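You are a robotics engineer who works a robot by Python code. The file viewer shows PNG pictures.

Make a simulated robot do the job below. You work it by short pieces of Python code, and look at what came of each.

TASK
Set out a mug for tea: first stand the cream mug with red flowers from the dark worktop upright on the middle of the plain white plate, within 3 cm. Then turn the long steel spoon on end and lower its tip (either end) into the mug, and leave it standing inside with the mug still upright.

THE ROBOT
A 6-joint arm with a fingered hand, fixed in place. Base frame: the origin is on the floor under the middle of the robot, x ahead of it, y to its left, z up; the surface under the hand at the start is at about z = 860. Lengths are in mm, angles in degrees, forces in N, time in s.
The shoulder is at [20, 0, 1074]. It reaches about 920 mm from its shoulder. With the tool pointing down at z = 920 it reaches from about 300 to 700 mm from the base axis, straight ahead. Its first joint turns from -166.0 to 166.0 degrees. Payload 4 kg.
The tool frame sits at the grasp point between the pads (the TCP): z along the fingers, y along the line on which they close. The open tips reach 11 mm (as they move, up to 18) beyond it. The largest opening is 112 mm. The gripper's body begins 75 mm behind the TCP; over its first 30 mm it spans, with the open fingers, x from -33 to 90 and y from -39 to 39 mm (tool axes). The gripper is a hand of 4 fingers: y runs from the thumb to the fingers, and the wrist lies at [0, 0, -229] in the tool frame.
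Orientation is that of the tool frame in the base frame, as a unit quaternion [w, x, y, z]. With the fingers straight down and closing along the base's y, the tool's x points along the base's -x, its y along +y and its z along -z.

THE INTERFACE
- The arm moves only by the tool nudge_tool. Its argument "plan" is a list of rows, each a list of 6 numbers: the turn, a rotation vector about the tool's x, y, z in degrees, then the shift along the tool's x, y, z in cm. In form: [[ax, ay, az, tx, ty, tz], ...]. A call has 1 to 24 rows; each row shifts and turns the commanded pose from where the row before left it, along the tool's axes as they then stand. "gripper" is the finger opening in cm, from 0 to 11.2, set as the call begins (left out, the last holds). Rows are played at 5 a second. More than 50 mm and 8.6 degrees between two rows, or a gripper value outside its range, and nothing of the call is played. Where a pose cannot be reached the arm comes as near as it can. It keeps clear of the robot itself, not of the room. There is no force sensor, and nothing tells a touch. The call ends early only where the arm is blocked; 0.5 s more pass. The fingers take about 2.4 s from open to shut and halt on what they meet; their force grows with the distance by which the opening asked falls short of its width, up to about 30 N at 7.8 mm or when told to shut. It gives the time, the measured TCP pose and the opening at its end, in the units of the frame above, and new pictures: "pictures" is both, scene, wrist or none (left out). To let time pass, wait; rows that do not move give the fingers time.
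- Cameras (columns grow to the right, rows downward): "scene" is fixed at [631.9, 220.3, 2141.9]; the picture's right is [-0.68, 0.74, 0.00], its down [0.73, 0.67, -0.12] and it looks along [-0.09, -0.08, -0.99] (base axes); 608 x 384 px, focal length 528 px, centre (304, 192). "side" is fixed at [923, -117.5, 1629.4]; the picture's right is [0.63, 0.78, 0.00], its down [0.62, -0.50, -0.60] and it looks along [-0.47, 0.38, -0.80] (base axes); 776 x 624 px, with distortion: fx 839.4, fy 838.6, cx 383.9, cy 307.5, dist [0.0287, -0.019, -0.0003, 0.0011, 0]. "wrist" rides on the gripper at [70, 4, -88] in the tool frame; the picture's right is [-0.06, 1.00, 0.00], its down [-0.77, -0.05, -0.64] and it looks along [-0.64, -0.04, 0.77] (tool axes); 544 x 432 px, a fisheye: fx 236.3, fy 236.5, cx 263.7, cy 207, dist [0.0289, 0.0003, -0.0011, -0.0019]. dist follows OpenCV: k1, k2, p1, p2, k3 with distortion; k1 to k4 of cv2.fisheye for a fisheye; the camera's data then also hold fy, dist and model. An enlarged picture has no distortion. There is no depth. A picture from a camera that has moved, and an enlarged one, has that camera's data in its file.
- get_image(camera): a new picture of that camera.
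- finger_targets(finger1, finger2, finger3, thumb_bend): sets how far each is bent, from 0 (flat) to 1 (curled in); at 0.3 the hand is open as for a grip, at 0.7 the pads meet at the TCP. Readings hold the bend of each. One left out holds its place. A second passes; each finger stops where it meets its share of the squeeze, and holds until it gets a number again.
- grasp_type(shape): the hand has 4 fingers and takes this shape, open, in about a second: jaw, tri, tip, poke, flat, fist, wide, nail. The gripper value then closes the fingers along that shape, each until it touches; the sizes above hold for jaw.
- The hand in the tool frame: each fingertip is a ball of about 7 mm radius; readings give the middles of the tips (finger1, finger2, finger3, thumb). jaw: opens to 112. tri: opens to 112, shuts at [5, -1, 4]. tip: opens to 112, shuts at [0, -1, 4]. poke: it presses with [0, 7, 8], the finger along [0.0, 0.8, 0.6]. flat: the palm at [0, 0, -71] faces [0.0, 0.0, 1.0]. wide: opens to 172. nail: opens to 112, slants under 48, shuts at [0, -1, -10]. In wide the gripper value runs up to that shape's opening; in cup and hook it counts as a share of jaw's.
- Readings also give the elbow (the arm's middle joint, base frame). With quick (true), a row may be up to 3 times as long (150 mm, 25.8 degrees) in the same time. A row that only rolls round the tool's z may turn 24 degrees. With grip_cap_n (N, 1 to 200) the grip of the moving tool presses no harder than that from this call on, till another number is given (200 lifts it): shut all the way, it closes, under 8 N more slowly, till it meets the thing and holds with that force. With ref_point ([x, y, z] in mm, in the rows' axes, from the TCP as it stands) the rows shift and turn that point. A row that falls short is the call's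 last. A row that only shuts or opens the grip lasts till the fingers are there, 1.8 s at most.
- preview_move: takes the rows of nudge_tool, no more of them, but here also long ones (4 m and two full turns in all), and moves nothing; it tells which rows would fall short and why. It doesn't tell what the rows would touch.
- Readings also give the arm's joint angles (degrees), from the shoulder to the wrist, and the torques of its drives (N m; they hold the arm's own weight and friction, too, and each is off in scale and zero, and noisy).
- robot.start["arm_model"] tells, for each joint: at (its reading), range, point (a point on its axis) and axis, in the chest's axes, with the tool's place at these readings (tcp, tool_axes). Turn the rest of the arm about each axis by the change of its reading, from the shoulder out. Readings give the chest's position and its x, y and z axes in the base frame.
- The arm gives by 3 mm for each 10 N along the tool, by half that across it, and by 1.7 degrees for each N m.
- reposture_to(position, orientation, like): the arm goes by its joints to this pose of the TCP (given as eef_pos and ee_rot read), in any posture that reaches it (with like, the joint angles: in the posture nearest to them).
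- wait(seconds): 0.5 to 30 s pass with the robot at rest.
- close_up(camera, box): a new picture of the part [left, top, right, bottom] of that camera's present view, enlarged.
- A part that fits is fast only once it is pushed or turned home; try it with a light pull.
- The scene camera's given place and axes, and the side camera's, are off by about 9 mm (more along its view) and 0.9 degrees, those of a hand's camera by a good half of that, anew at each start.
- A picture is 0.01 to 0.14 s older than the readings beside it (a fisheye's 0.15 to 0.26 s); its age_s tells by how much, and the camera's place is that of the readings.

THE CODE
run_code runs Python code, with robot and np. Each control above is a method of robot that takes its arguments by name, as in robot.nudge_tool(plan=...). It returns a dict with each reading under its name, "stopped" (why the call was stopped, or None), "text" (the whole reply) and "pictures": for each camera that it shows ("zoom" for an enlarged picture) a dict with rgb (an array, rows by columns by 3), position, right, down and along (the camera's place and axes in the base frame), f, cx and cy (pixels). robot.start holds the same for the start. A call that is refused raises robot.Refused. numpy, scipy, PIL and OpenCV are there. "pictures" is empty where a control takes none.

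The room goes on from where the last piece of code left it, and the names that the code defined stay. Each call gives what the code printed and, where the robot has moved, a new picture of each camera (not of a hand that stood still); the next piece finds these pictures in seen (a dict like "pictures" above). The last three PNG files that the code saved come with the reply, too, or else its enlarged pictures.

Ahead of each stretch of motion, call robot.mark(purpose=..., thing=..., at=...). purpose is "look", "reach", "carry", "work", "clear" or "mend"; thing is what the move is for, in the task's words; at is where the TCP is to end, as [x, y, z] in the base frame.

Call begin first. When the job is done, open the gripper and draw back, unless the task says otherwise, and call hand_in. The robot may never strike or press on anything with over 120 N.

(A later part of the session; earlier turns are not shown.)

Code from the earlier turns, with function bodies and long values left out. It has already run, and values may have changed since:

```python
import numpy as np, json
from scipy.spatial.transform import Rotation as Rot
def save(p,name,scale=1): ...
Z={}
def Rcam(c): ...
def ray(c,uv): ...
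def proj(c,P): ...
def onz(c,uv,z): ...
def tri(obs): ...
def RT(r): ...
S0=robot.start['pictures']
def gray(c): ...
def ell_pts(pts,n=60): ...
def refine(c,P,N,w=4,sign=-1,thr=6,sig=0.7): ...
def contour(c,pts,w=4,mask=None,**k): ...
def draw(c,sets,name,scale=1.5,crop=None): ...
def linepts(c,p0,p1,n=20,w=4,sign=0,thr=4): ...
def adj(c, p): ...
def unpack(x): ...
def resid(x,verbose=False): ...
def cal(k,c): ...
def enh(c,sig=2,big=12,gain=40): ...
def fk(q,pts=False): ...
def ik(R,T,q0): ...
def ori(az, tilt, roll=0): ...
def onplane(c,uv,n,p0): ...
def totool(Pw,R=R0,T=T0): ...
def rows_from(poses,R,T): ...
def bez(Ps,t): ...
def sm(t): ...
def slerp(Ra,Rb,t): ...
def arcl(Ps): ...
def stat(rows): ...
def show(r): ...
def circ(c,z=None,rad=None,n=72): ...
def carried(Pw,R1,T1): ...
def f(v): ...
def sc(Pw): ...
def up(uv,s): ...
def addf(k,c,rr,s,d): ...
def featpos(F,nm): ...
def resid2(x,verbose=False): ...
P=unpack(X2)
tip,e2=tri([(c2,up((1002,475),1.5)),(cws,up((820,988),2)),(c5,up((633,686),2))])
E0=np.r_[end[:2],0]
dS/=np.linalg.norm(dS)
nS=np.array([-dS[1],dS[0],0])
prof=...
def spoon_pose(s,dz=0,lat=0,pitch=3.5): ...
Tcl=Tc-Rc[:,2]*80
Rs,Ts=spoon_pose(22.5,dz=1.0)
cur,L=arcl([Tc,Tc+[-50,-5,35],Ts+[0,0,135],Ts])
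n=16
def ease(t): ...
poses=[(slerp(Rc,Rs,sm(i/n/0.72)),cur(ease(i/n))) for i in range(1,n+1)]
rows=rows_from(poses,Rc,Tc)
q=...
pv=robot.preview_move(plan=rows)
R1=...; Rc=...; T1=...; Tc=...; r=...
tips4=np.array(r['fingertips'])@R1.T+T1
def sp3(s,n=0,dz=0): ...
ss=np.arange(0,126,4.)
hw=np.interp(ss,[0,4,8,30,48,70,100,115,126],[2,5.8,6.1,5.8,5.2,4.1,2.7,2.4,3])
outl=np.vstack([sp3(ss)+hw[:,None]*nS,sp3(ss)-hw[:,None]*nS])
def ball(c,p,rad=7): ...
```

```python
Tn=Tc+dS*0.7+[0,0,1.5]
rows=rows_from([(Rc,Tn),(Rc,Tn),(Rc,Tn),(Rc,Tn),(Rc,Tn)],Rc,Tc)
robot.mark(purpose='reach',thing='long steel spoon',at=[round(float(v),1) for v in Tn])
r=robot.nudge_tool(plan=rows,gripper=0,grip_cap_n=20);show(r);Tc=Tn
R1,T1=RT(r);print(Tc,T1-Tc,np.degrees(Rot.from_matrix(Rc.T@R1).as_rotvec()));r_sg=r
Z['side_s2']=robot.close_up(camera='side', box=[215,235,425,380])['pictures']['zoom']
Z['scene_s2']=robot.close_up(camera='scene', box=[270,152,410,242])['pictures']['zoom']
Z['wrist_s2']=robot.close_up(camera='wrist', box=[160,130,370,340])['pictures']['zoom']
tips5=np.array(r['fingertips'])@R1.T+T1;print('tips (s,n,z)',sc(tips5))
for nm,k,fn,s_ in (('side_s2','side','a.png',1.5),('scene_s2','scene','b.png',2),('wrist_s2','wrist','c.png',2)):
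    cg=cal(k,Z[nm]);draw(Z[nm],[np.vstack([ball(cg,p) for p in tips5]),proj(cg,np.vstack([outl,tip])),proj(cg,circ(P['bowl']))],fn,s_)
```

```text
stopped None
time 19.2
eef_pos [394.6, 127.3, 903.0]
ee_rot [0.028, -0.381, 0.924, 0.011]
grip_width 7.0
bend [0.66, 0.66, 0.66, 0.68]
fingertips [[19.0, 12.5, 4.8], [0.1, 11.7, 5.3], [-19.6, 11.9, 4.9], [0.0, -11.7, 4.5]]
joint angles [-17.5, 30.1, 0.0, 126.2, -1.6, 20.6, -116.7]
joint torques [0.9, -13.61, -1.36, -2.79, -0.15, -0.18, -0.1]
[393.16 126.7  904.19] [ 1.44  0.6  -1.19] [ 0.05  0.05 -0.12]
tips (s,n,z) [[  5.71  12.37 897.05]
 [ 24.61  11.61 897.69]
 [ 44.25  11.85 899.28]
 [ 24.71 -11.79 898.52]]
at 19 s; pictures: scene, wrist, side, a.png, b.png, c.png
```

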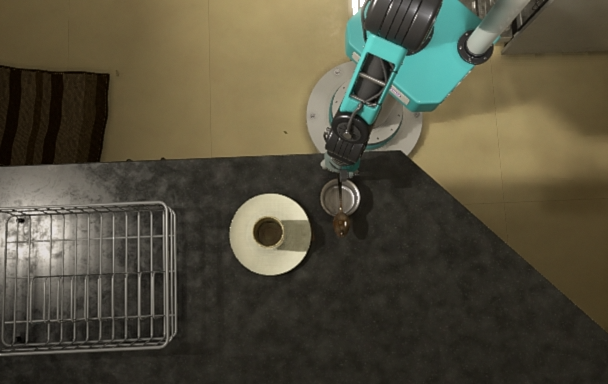

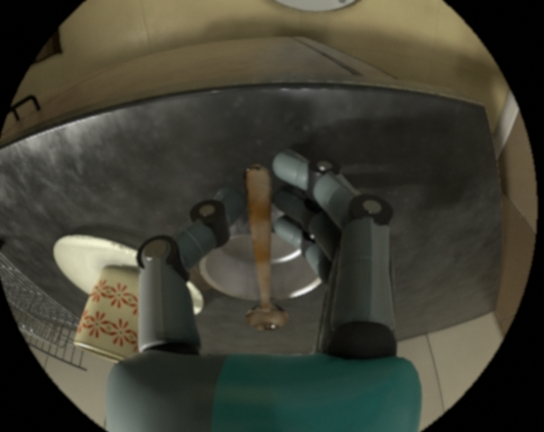

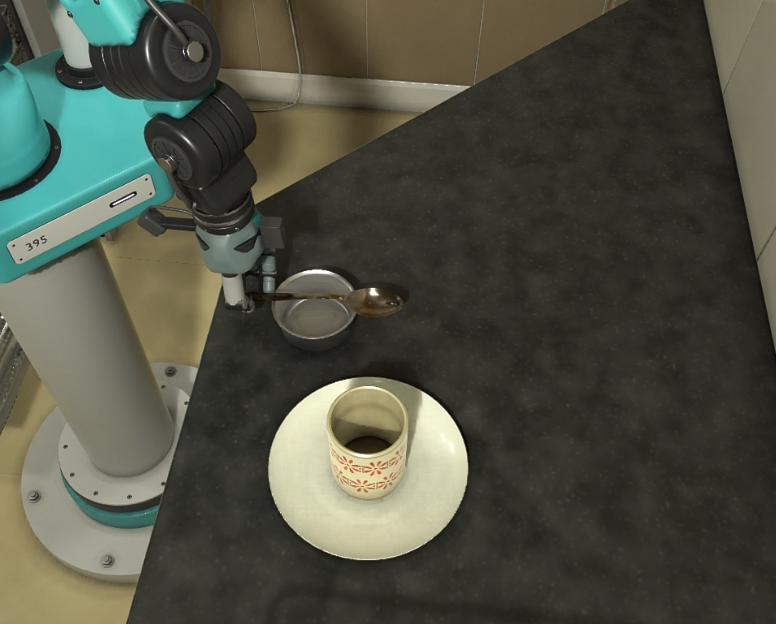

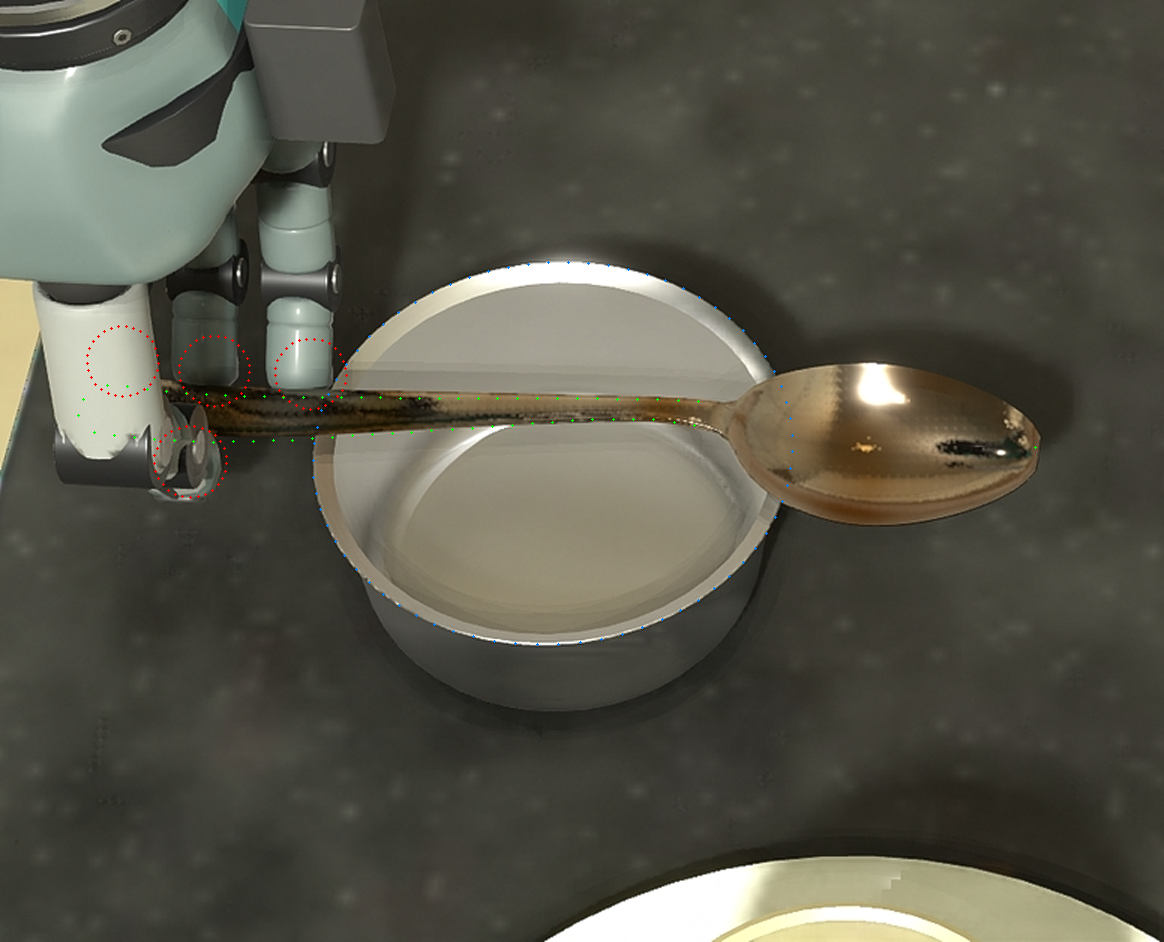

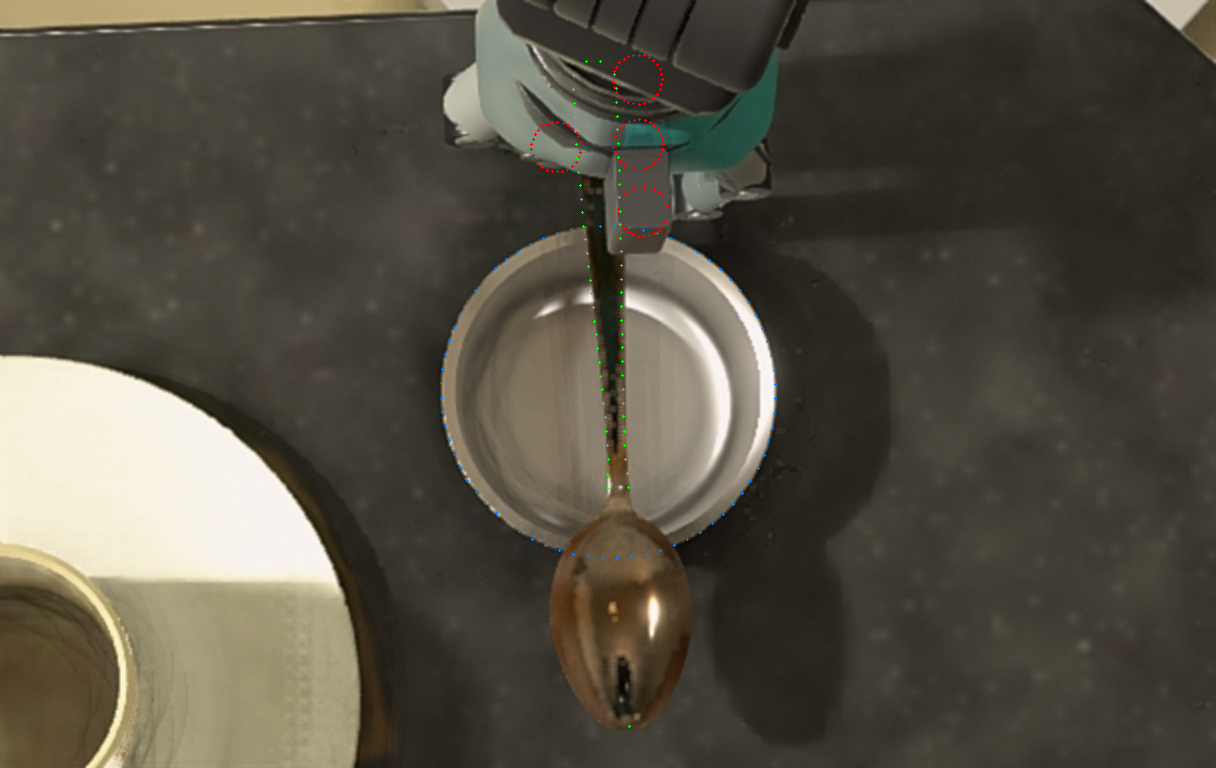

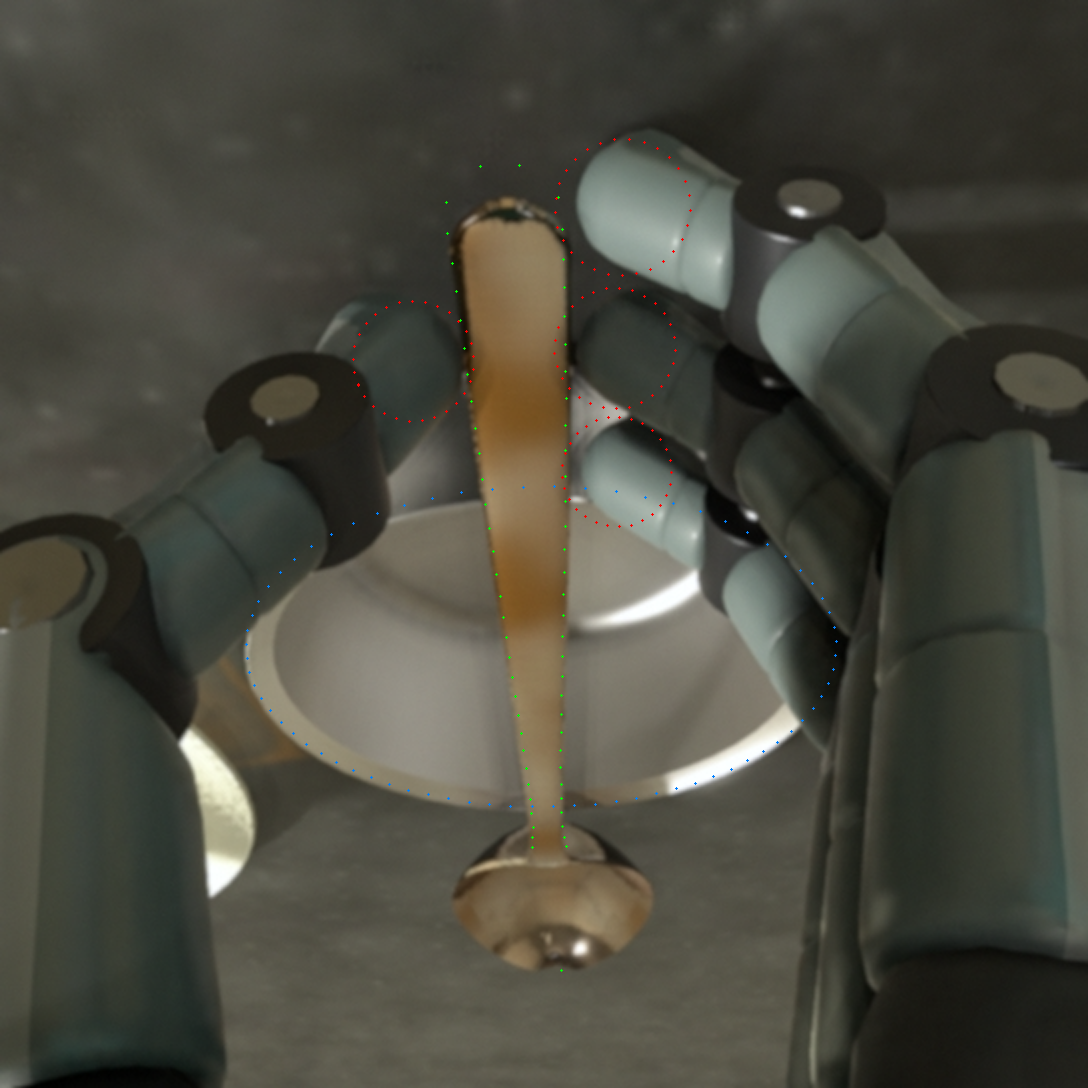

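```python
Tn=Tc+[0,0,55]
n=6;poses=[(Rc,Tc+(Tn-Tc)*s_) for s_ in (0.06,0.2,0.42,0.68,0.89,1)]
rows=rows_from(poses,Rc,Tc);stat(rows)
robot.mark(purpose='carry',thing='long steel spoon',at=[round(float(v),1) for v in Tn])
r=robot.nudge_tool(plan=rows);show(r);Tc=Tn
R1,T1=RT(r);print(Tc,T1-Tc,np.degrees(Rot.from_matrix(Rc.T@R1).as_rotvec()));r_sl=r
Z['side_s3']=robot.close_up(camera='side', box=[200,205,425,380])['pictures']['zoom']
Z['scene_s3']=robot.close_up(camera='scene', box=[270,152,410,242])['pictures']['zoom']
Z['wrist_s3']=robot.close_up(camera='wrist', box=[160,130,370,340])['pictures']['zoom']
Rm,Tm=RT(r_sg);spoon_t=(np.vstack([outl,tip])-Tm)@Rm
for nm,k,fn,s_ in (('side_s3','side','a.png',1.5),('scene_s3','scene','b.png',2),('wrist_s3','wrist','c.png',2)):
    cg=cal(k,Z[nm]);draw(Z[nm],[np.zeros((1,2)),proj(cg,spoon_t@R1.T+T1),proj(cg,circ(P['bowl']))],fn,s_)
```

```text
n 6 mm [ 3.  8. 12. 14. 12.  6.] deg [0. 0. 0. 0. 0. 0.]
stopped None
time 20.9
eef_pos [393.8, 125.4, 957.0]
ee_rot [0.028, -0.381, 0.924, 0.011]
grip_width 0.0
bend [0.77, 0.67, 0.77, 0.73]
fingertips [[18.3, -6.8, 0.1], [-0.7, 10.9, 5.6], [-19.0, -7.1, -0.5], [0.5, 3.7, -0.6]]
joint angles [-17.4, 22.9, 0.0, 123.9, -1.8, 29.9, -116.4]
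joint torques [0.74, -11.45, -1.22, -3.93, -0.13, -0.18, -0.11]
[393.16 126.7  959.19] [ 0.64 -1.3  -2.19] [ 0.05  0.05 -0.12]
at 23 s; pictures: scene, wrist, side, a.png, b.png, c.png
```

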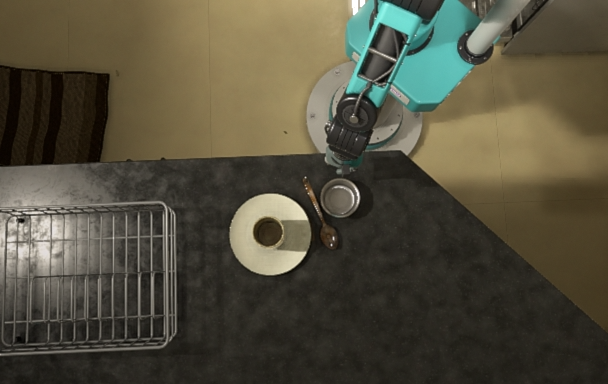

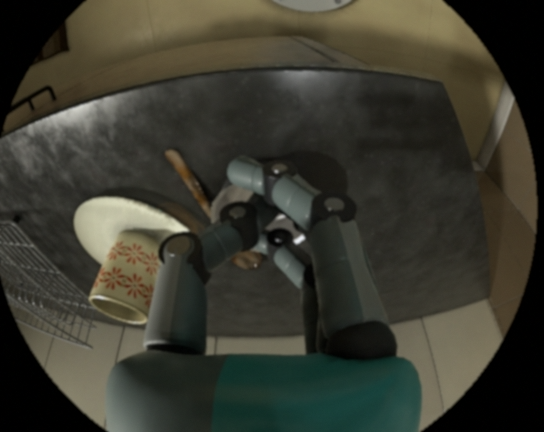

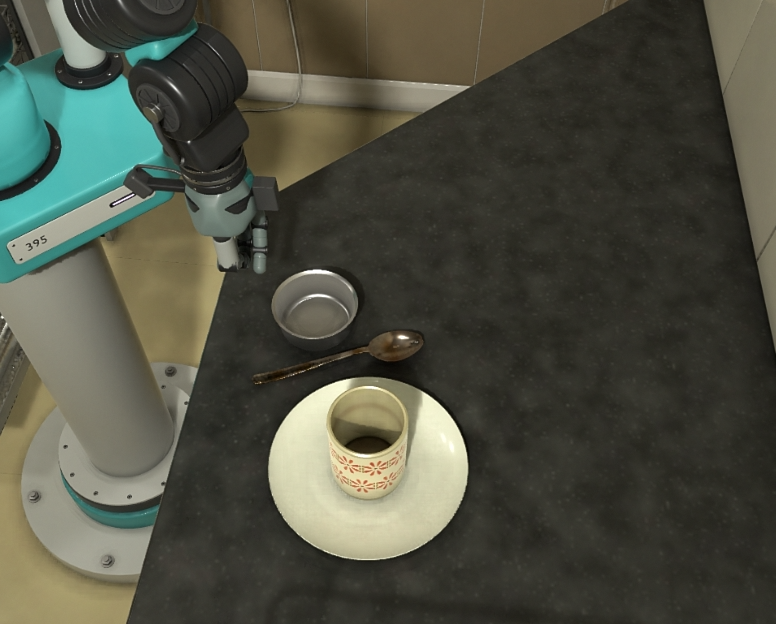

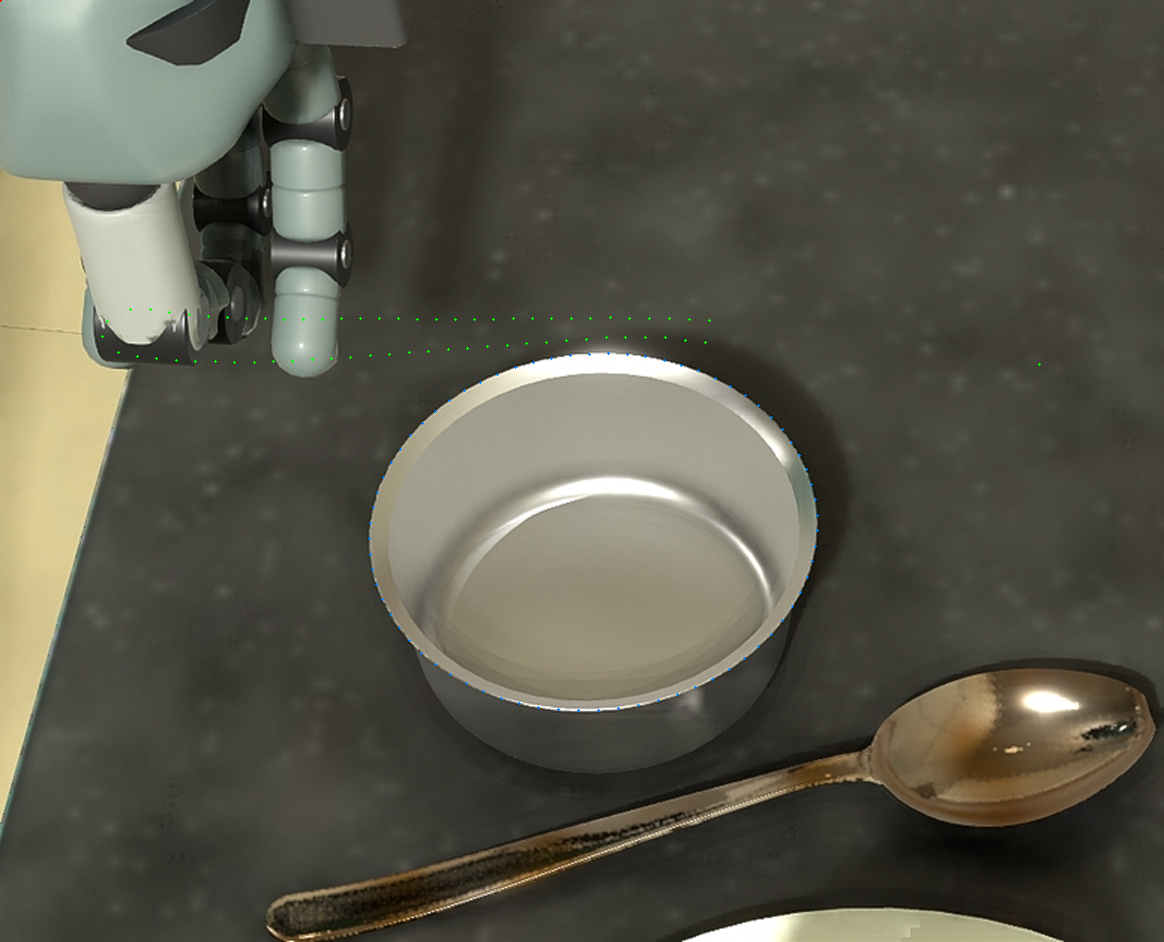

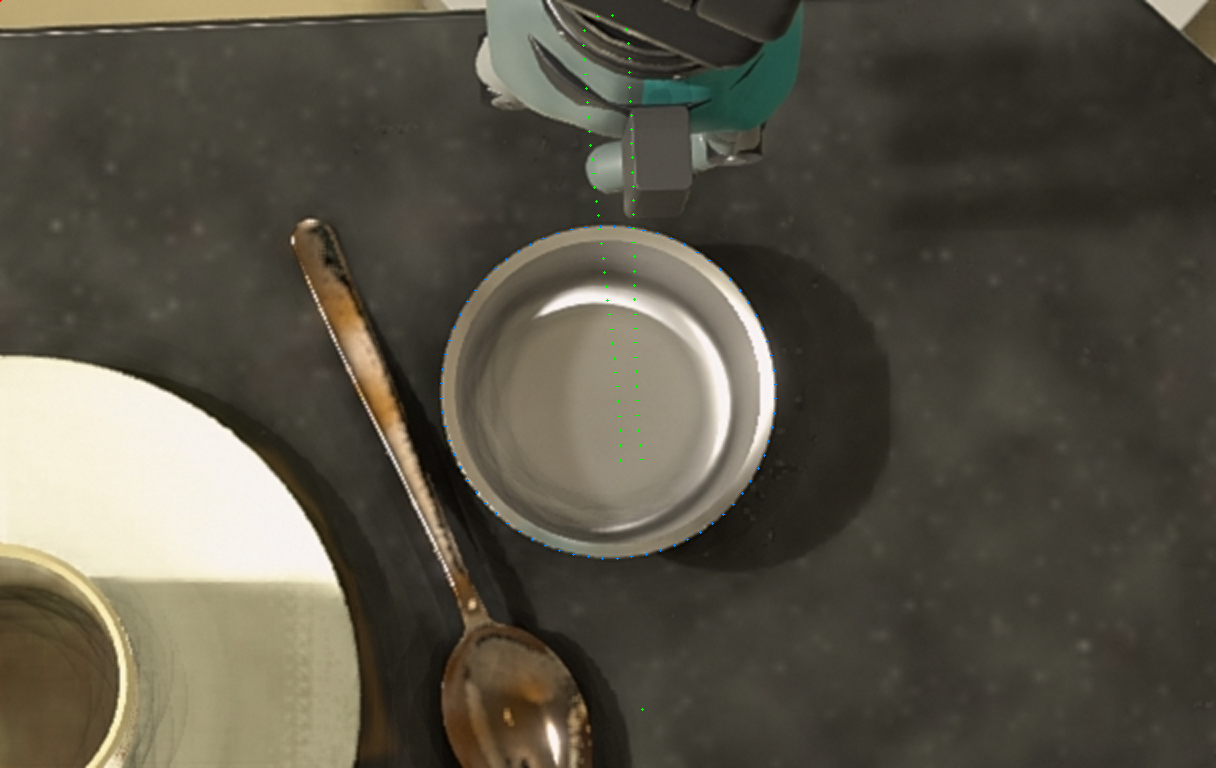

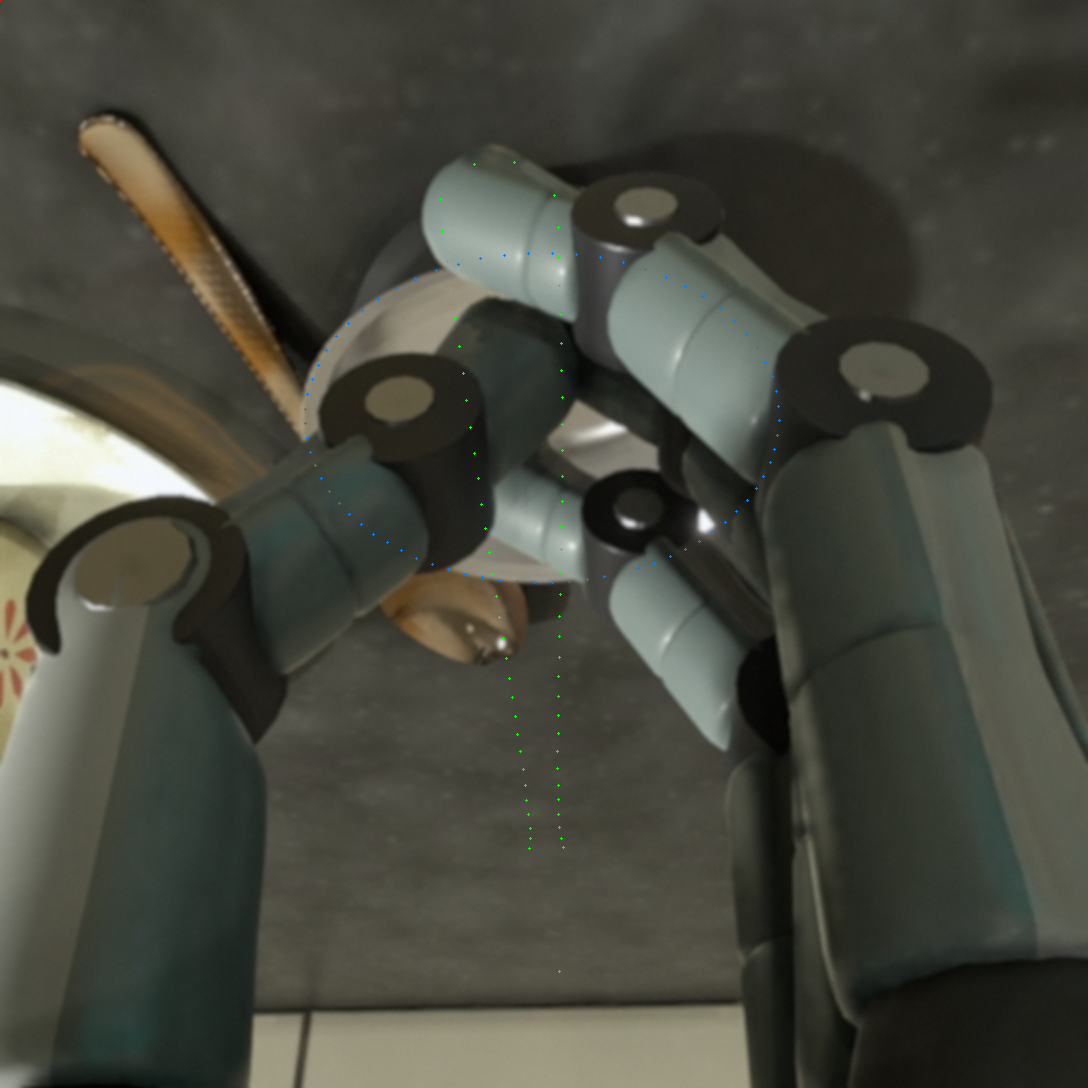

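```python
Z['sd_a']=robot.close_up(camera='side', box=[240,305,370,410])['pictures']['zoom']
Z['sd_b']=robot.close_up(camera='side', box=[310,295,440,400])['pictures']['zoom']
Z['sc_a']=robot.close_up(camera='scene', box=[250,168,392,258])['pictures']['zoom']
save(Z['sd_a'],'a.png',1.5);save(Z['sd_b'],'b.png',1.5);save(Z['sc_a'],'c.png',2.4)
W5=seen['wrist']
```

```text
at 26 s; pictures: a.png, b.png, c.png
```

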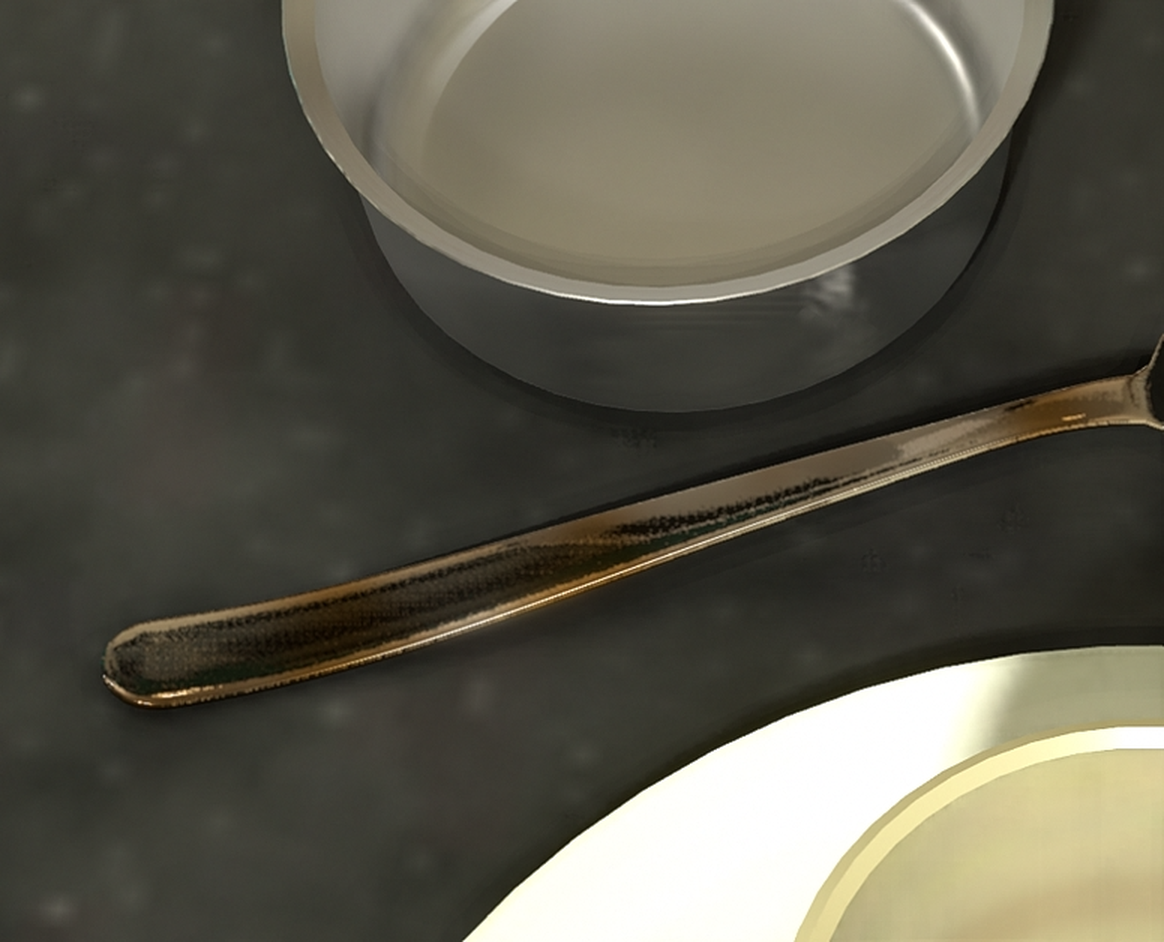

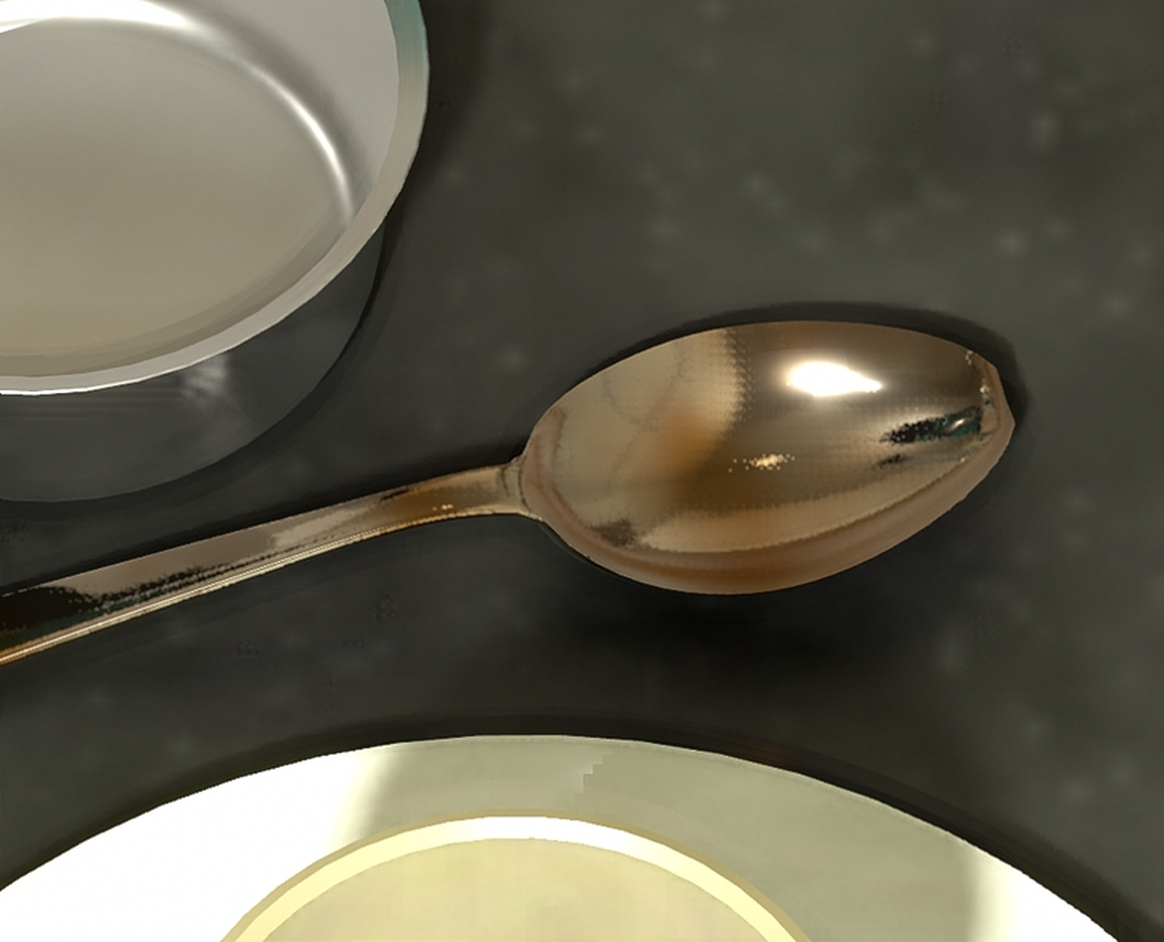

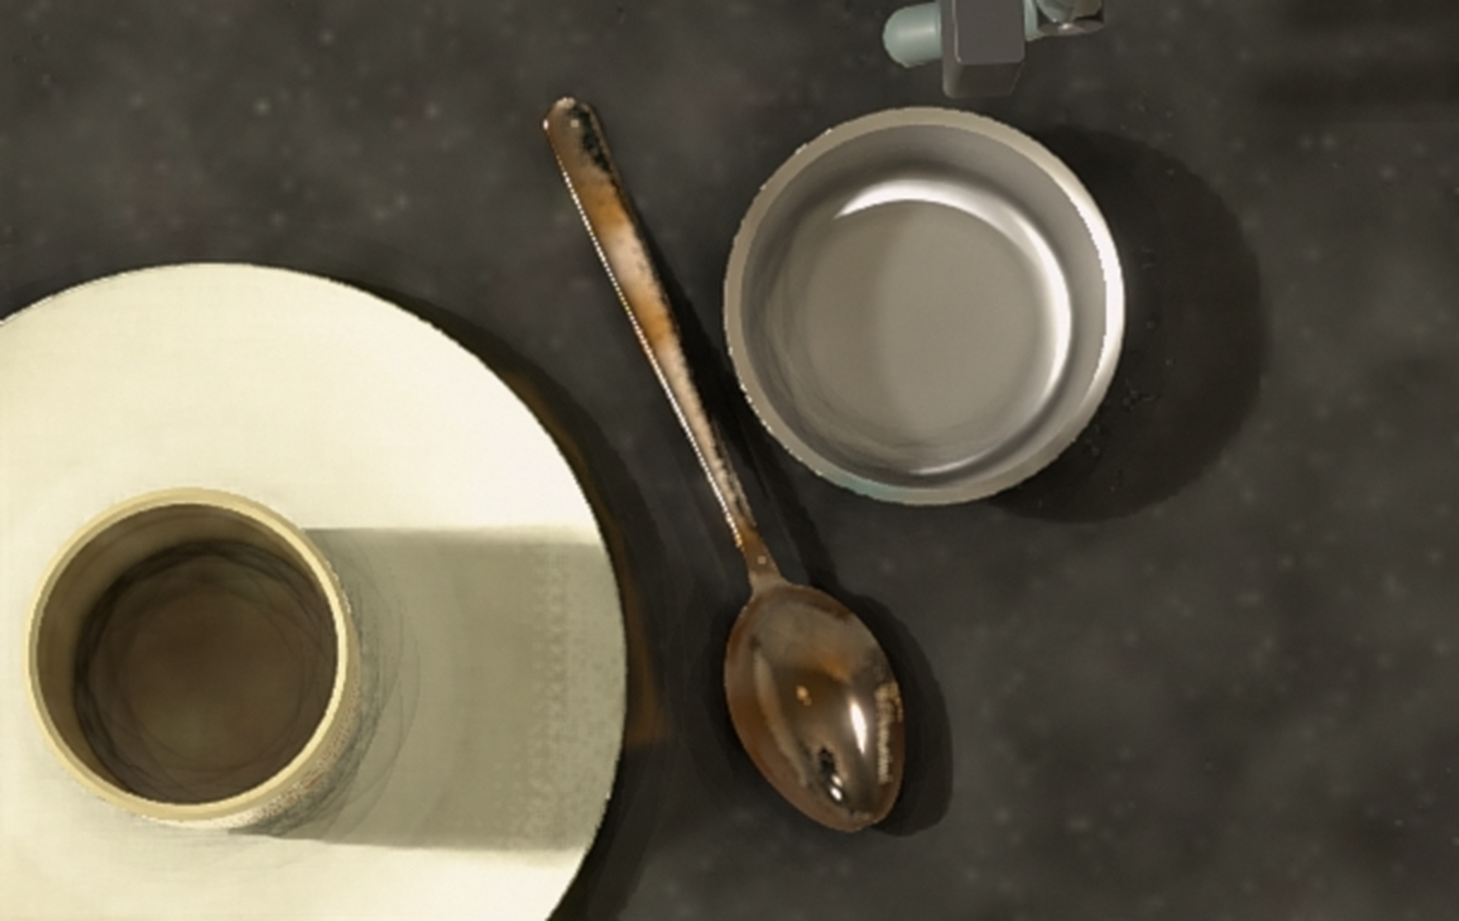

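```python
ca=cal('side',Z['sd_a']);cb=cal('side',Z['sd_b']);cc=cal('scene',Z['sc_a']);cw3=cal('wrist',Z['wrist_s3'])
end2,e1=tri([(ca,up((103,672),1.5)),(cc,up((558,99),2.4)),(cw3,up((90,118),2))]);tip2,e2=tri([(cb,up((1008,395),1.5)),(cc,up((865,829),2.4))])
neck2,e3=tri([(cb,up((523,486),1.5)),(cc,up((767,586),2.4))])
print(end2,e1,tip2,e2,neck2,e3,np.linalg.norm(tip2-end2))
E0=np.r_[end2[:2],0];dS=np.r_[(tip2-end2)[:2],0];dS/=np.linalg.norm(dS);nS=np.array([-dS[1],dS[0],0]);azS=np.degrees(np.arctan2(dS[1],dS[0]));print(azS)
mid=[(160,(617+708)/2),(250,(601+692)/2),(350,(578+667)/2),(450,(552+636)/2),(550,(526+604)/2),(650,(499+569)/2),(750,(472+535)/2),(850,(445+500)/2),(950,(419+465)/2),(1050,(392+431)/2),(1120,(376+423)/2)]
prof2=sc(onplane(ca,up(mid,1.5),nS,E0));print(prof2)
print('neck',sc(neck2),'bowl',sc(P['bowl'][:3]),'plate',sc(P['plate'][:3]))
print('scene mid',sc(onz(cc,up([(575,125),(618,228),(672,360),(715,465)],2.4),np.array([863,864,869,873]))))
print('edge',P['lines'], 'dist of end to edge',end2[0]*np.cos(P['lines'][0,0])+end2[1]*np.sin(P['lines'][0,0])-P['lines'][0,1])
print('rack',onz(cal('scene',S0['scene']),[(165,202),(165,347),(176,215),(176,335)],np.array([980,980,870,870])))
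```

```text
[462.82  76.98 863.41] [0.2, 0.3, 0.2] [543.37 249.28 874.86] [0.3, 0.3] [517.01 193.94 876.13] [0.2, 0.2] 190.54302870717652
64.94376408163208
[[  6.95   0.   862.75]
 [ 17.79   0.   862.23]
 [ 30.01  -0.   863.  ]
 [ 42.36  -0.   864.75]
 [ 54.72  -0.   866.61]
 [ 67.12   0.   868.91]
 [ 79.51  -0.   871.09]
 [ 91.91  -0.   873.39]
 [104.31   0.   875.58]
 [116.71   0.   877.77]
 [125.36   0.   877.29]]
neck [[128.91   0.44 876.13]] bowl [[ 82.88  58.66 898.3 ]] plate [[  98.04 -129.48  875.59]]
scene mid [[  7.11   1.45 863.  ]
 [ 34.5    1.4  864.  ]
 [ 69.59   0.83 869.  ]
 [ 97.15   0.38 873.  ]]
edge [[  0.79 320.44]
 [  0.   247.73]] dist of end to edge 61.20091052544217
rack [[ 729.62 -103.02  980.  ]
 [ 954.29  118.62  980.  ]
 [ 743.87  -90.17  870.  ]
 [ 947.68  109.78  870.  ]]
at 26 s; pictures: none, as the robot has not moved
```

```python
L_=up([(752,597),(733,630),(725,680),(735,730),(762,775),(800,810),(840,829)],2.4)
R_=up([(800,586),(840,600),(875,635),(897,680),(904,730),(902,780),(888,815)],2.4)
Ls=sc(onz(cc,L_,875));Rr=sc(onz(cc,R_,875));print(Ls[:,:2].T,Rr[:,:2].T,sep='\n')
from scipy.interpolate import PchipInterpolator as PC
for nm,pts,O in (('far',[(600,368),(700,330),(800,321),(900,330)],Rr),('near',[(650,583),(740,594),(850,570),(950,512)],Ls)):
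    fO=PC(O[:,0],O[:,1])
    for p in pts:
        zs=np.arange(866,886,.1);q=np.array([sc(onz(cb,up([p],1.5),z))[0] for z in zs]);i=np.argmin(abs(q[:,1]-fO(q[:,0])));print(nm,q[i])
z=robot.close_up(camera='side', box=[310,295,440,400])['pictures']['zoom']
print(np.abs(z['rgb'].astype(float)-Z['sd_b']['rgb']).mean());save(z,'a.png',1.5)
```

```text
[[129.7  135.21 145.43 157.24 169.46 180.48 188.19]
 [ -3.71 -10.9  -17.21 -19.56 -17.73 -12.59  -5.57]]
[[131.61 138.29 149.11 160.93 172.45 183.14 189.47]
 [  7.85  15.36  19.84  20.53  17.48  12.46   6.2 ]]
far [142.98  17.98 871.7 ]
far [156.27  20.39 872.  ]
far [168.62  18.83 871.9 ]
far [180.17  14.25 872.4 ]
near [141.08 -15.26 873.6 ]
near [151.34 -18.86 872.8 ]
near [165.07 -18.68 872.8 ]
near [178.97 -13.53 872.9 ]
0.8224241852168013
at 28 s; pictures: a.png
```

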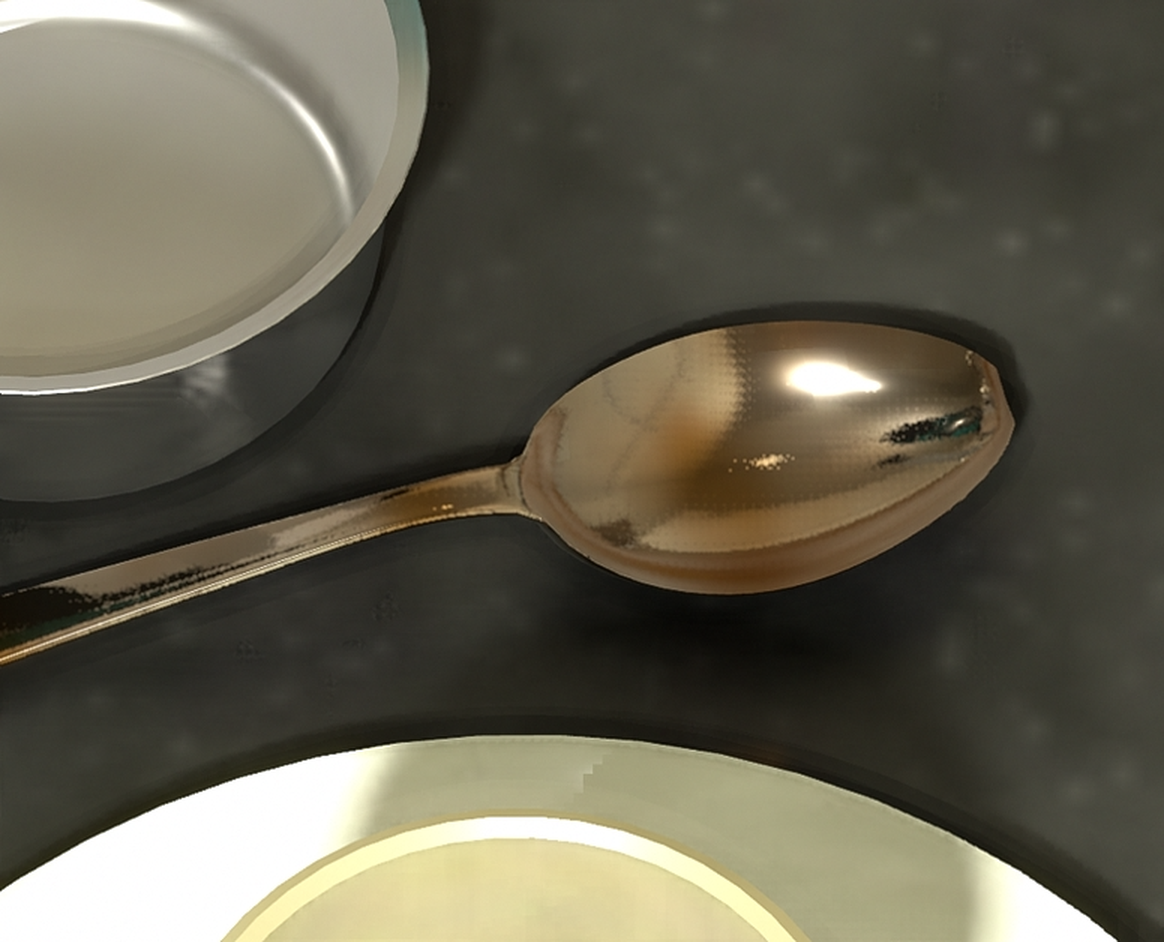

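```python
bias=np.array([1.2,0.0,-1.6])   # reading minus command so far
Rk=ori(azS-2,-1.5)
Tk=E0+dS*159+nS*2.0+[0,0,872.3]-Rk[:,2]*4.0+Rk[:,1]*0.9-bias
cur,L=arcl([Tc,Tc+(Tk-Tc)*[0.55,0.55,0],Tk+[0,0,85],Tk]);n=13
poses=[(slerp(Rc,Rk,sm(i/n/0.65)),cur(ease(i/n))) for i in range(1,n+1)]
rows=rows_from(poses,Rc,Tc);stat(rows)
for R_,T_ in poses: print(sc(T_)[0])
pv=robot.preview_move(plan=rows);print(pv['text'])
if 'every row is in reach' in pv['text']:
    robot.mark(purpose='mend',thing='long steel spoon',at=[round(float(v),1) for v in Tk])
    r=robot.nudge_tool(plan=rows,gripper=5.4);show(r);Rc,Tc=Rk,Tk
    R1,T1=RT(r);print(Tc,T1-Tc,np.degrees(Rot.from_matrix(Rc.T@R1).as_rotvec()))
    tips6=np.array(r['fingertips'])@R1.T+T1;print('tips (s,n,z)',sc(tips6))
    scoop=np.array([E0+dS*a+nS*b+[0,0,872.5] for a,b,_ in np.vstack([Ls,Rr])])
    Z['s1']=robot.close_up(camera='side', box=[320,280,470,400])['pictures']['zoom']
    Z['s2']=robot.close_up(camera='scene', box=[280,205,381,269])['pictures']['zoom']
    Z['s3']=robot.close_up(camera='wrist', box=[160,100,370,290])['pictures']['zoom']
    for nm,k,fn,s_ in (('s1','side','a.png',1.5),('s2','scene','b.png',2),('s3','wrist','c.png',2)):
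        cg=cal(k,Z[nm]);draw(Z[nm],[np.vstack([ball(cg,p) for p in tips6]),proj(cg,scoop),proj(cg,np.vstack([circ(P['bowl']),circ(P['plate'])]))],fn,s_)
```

```text
n 13 mm [ 4. 17. 28. 30. 23. 21. 20. 19. 16. 14. 10.  7.  2.] deg [0.7 1.9 2.8 3.2 3.3 3.  2.4 1.3 0.2 0.  0.  0.  0. ]
[ 19.21  82.1  959.19]
[ 33.71  73.98 959.22]
[ 57.9   60.42 958.97]
[ 83.97  45.81 957.42]
[103.53  34.86 954.28]
[121.42  24.83 948.44]
[136.91  16.15 938.68]
[148.11   9.88 925.19]
[154.47   6.32 910.42]
[157.35   4.7  897.1 ]
[158.38   4.12 886.75]
[158.61   3.99 880.17]
[158.63   3.98 877.9 ]
every row is in reach
fingertips at the last pose, as now bent (base frame): [[521.0, 205.0, 876.0], [520.0, 227.0, 870.0], [538.0, 239.0, 874.0], [527.0, 223.0, 877.0]]
stopped None
time 33.2
eef_pos [526.3, 222.2, 876.7]
ee_rot [-0.01, -0.52, 0.854, -0.009]
grip_width 53.3
bend [0.51, 0.51, 0.51, 0.51]
fingertips [[19.1, 32.7, 4.9], [0.6, 32.2, 5.4], [-19.2, 34.1, 3.7], [0.2, -35.5, 2.7]]
joint angles [-24.4, 49.9, 0.0, 86.3, 1.6, 44.7, -129.5]
joint torques [0.69, -19.51, -1.33, -4.85, -0.09, -0.18, -0.09]
[526.39 222.37 877.9 ] [-0.09 -0.17 -1.2 ] [0.28 0.02 0.27]
tips (s,n,z) [[140.52  37.41 872.14]
 [158.97  36.17 871.16]
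 [178.87  37.29 872.32]
 [156.76 -31.48 874.18]]
at 33 s; pictures: scene, wrist, side, a.png, b.png, c.png
```

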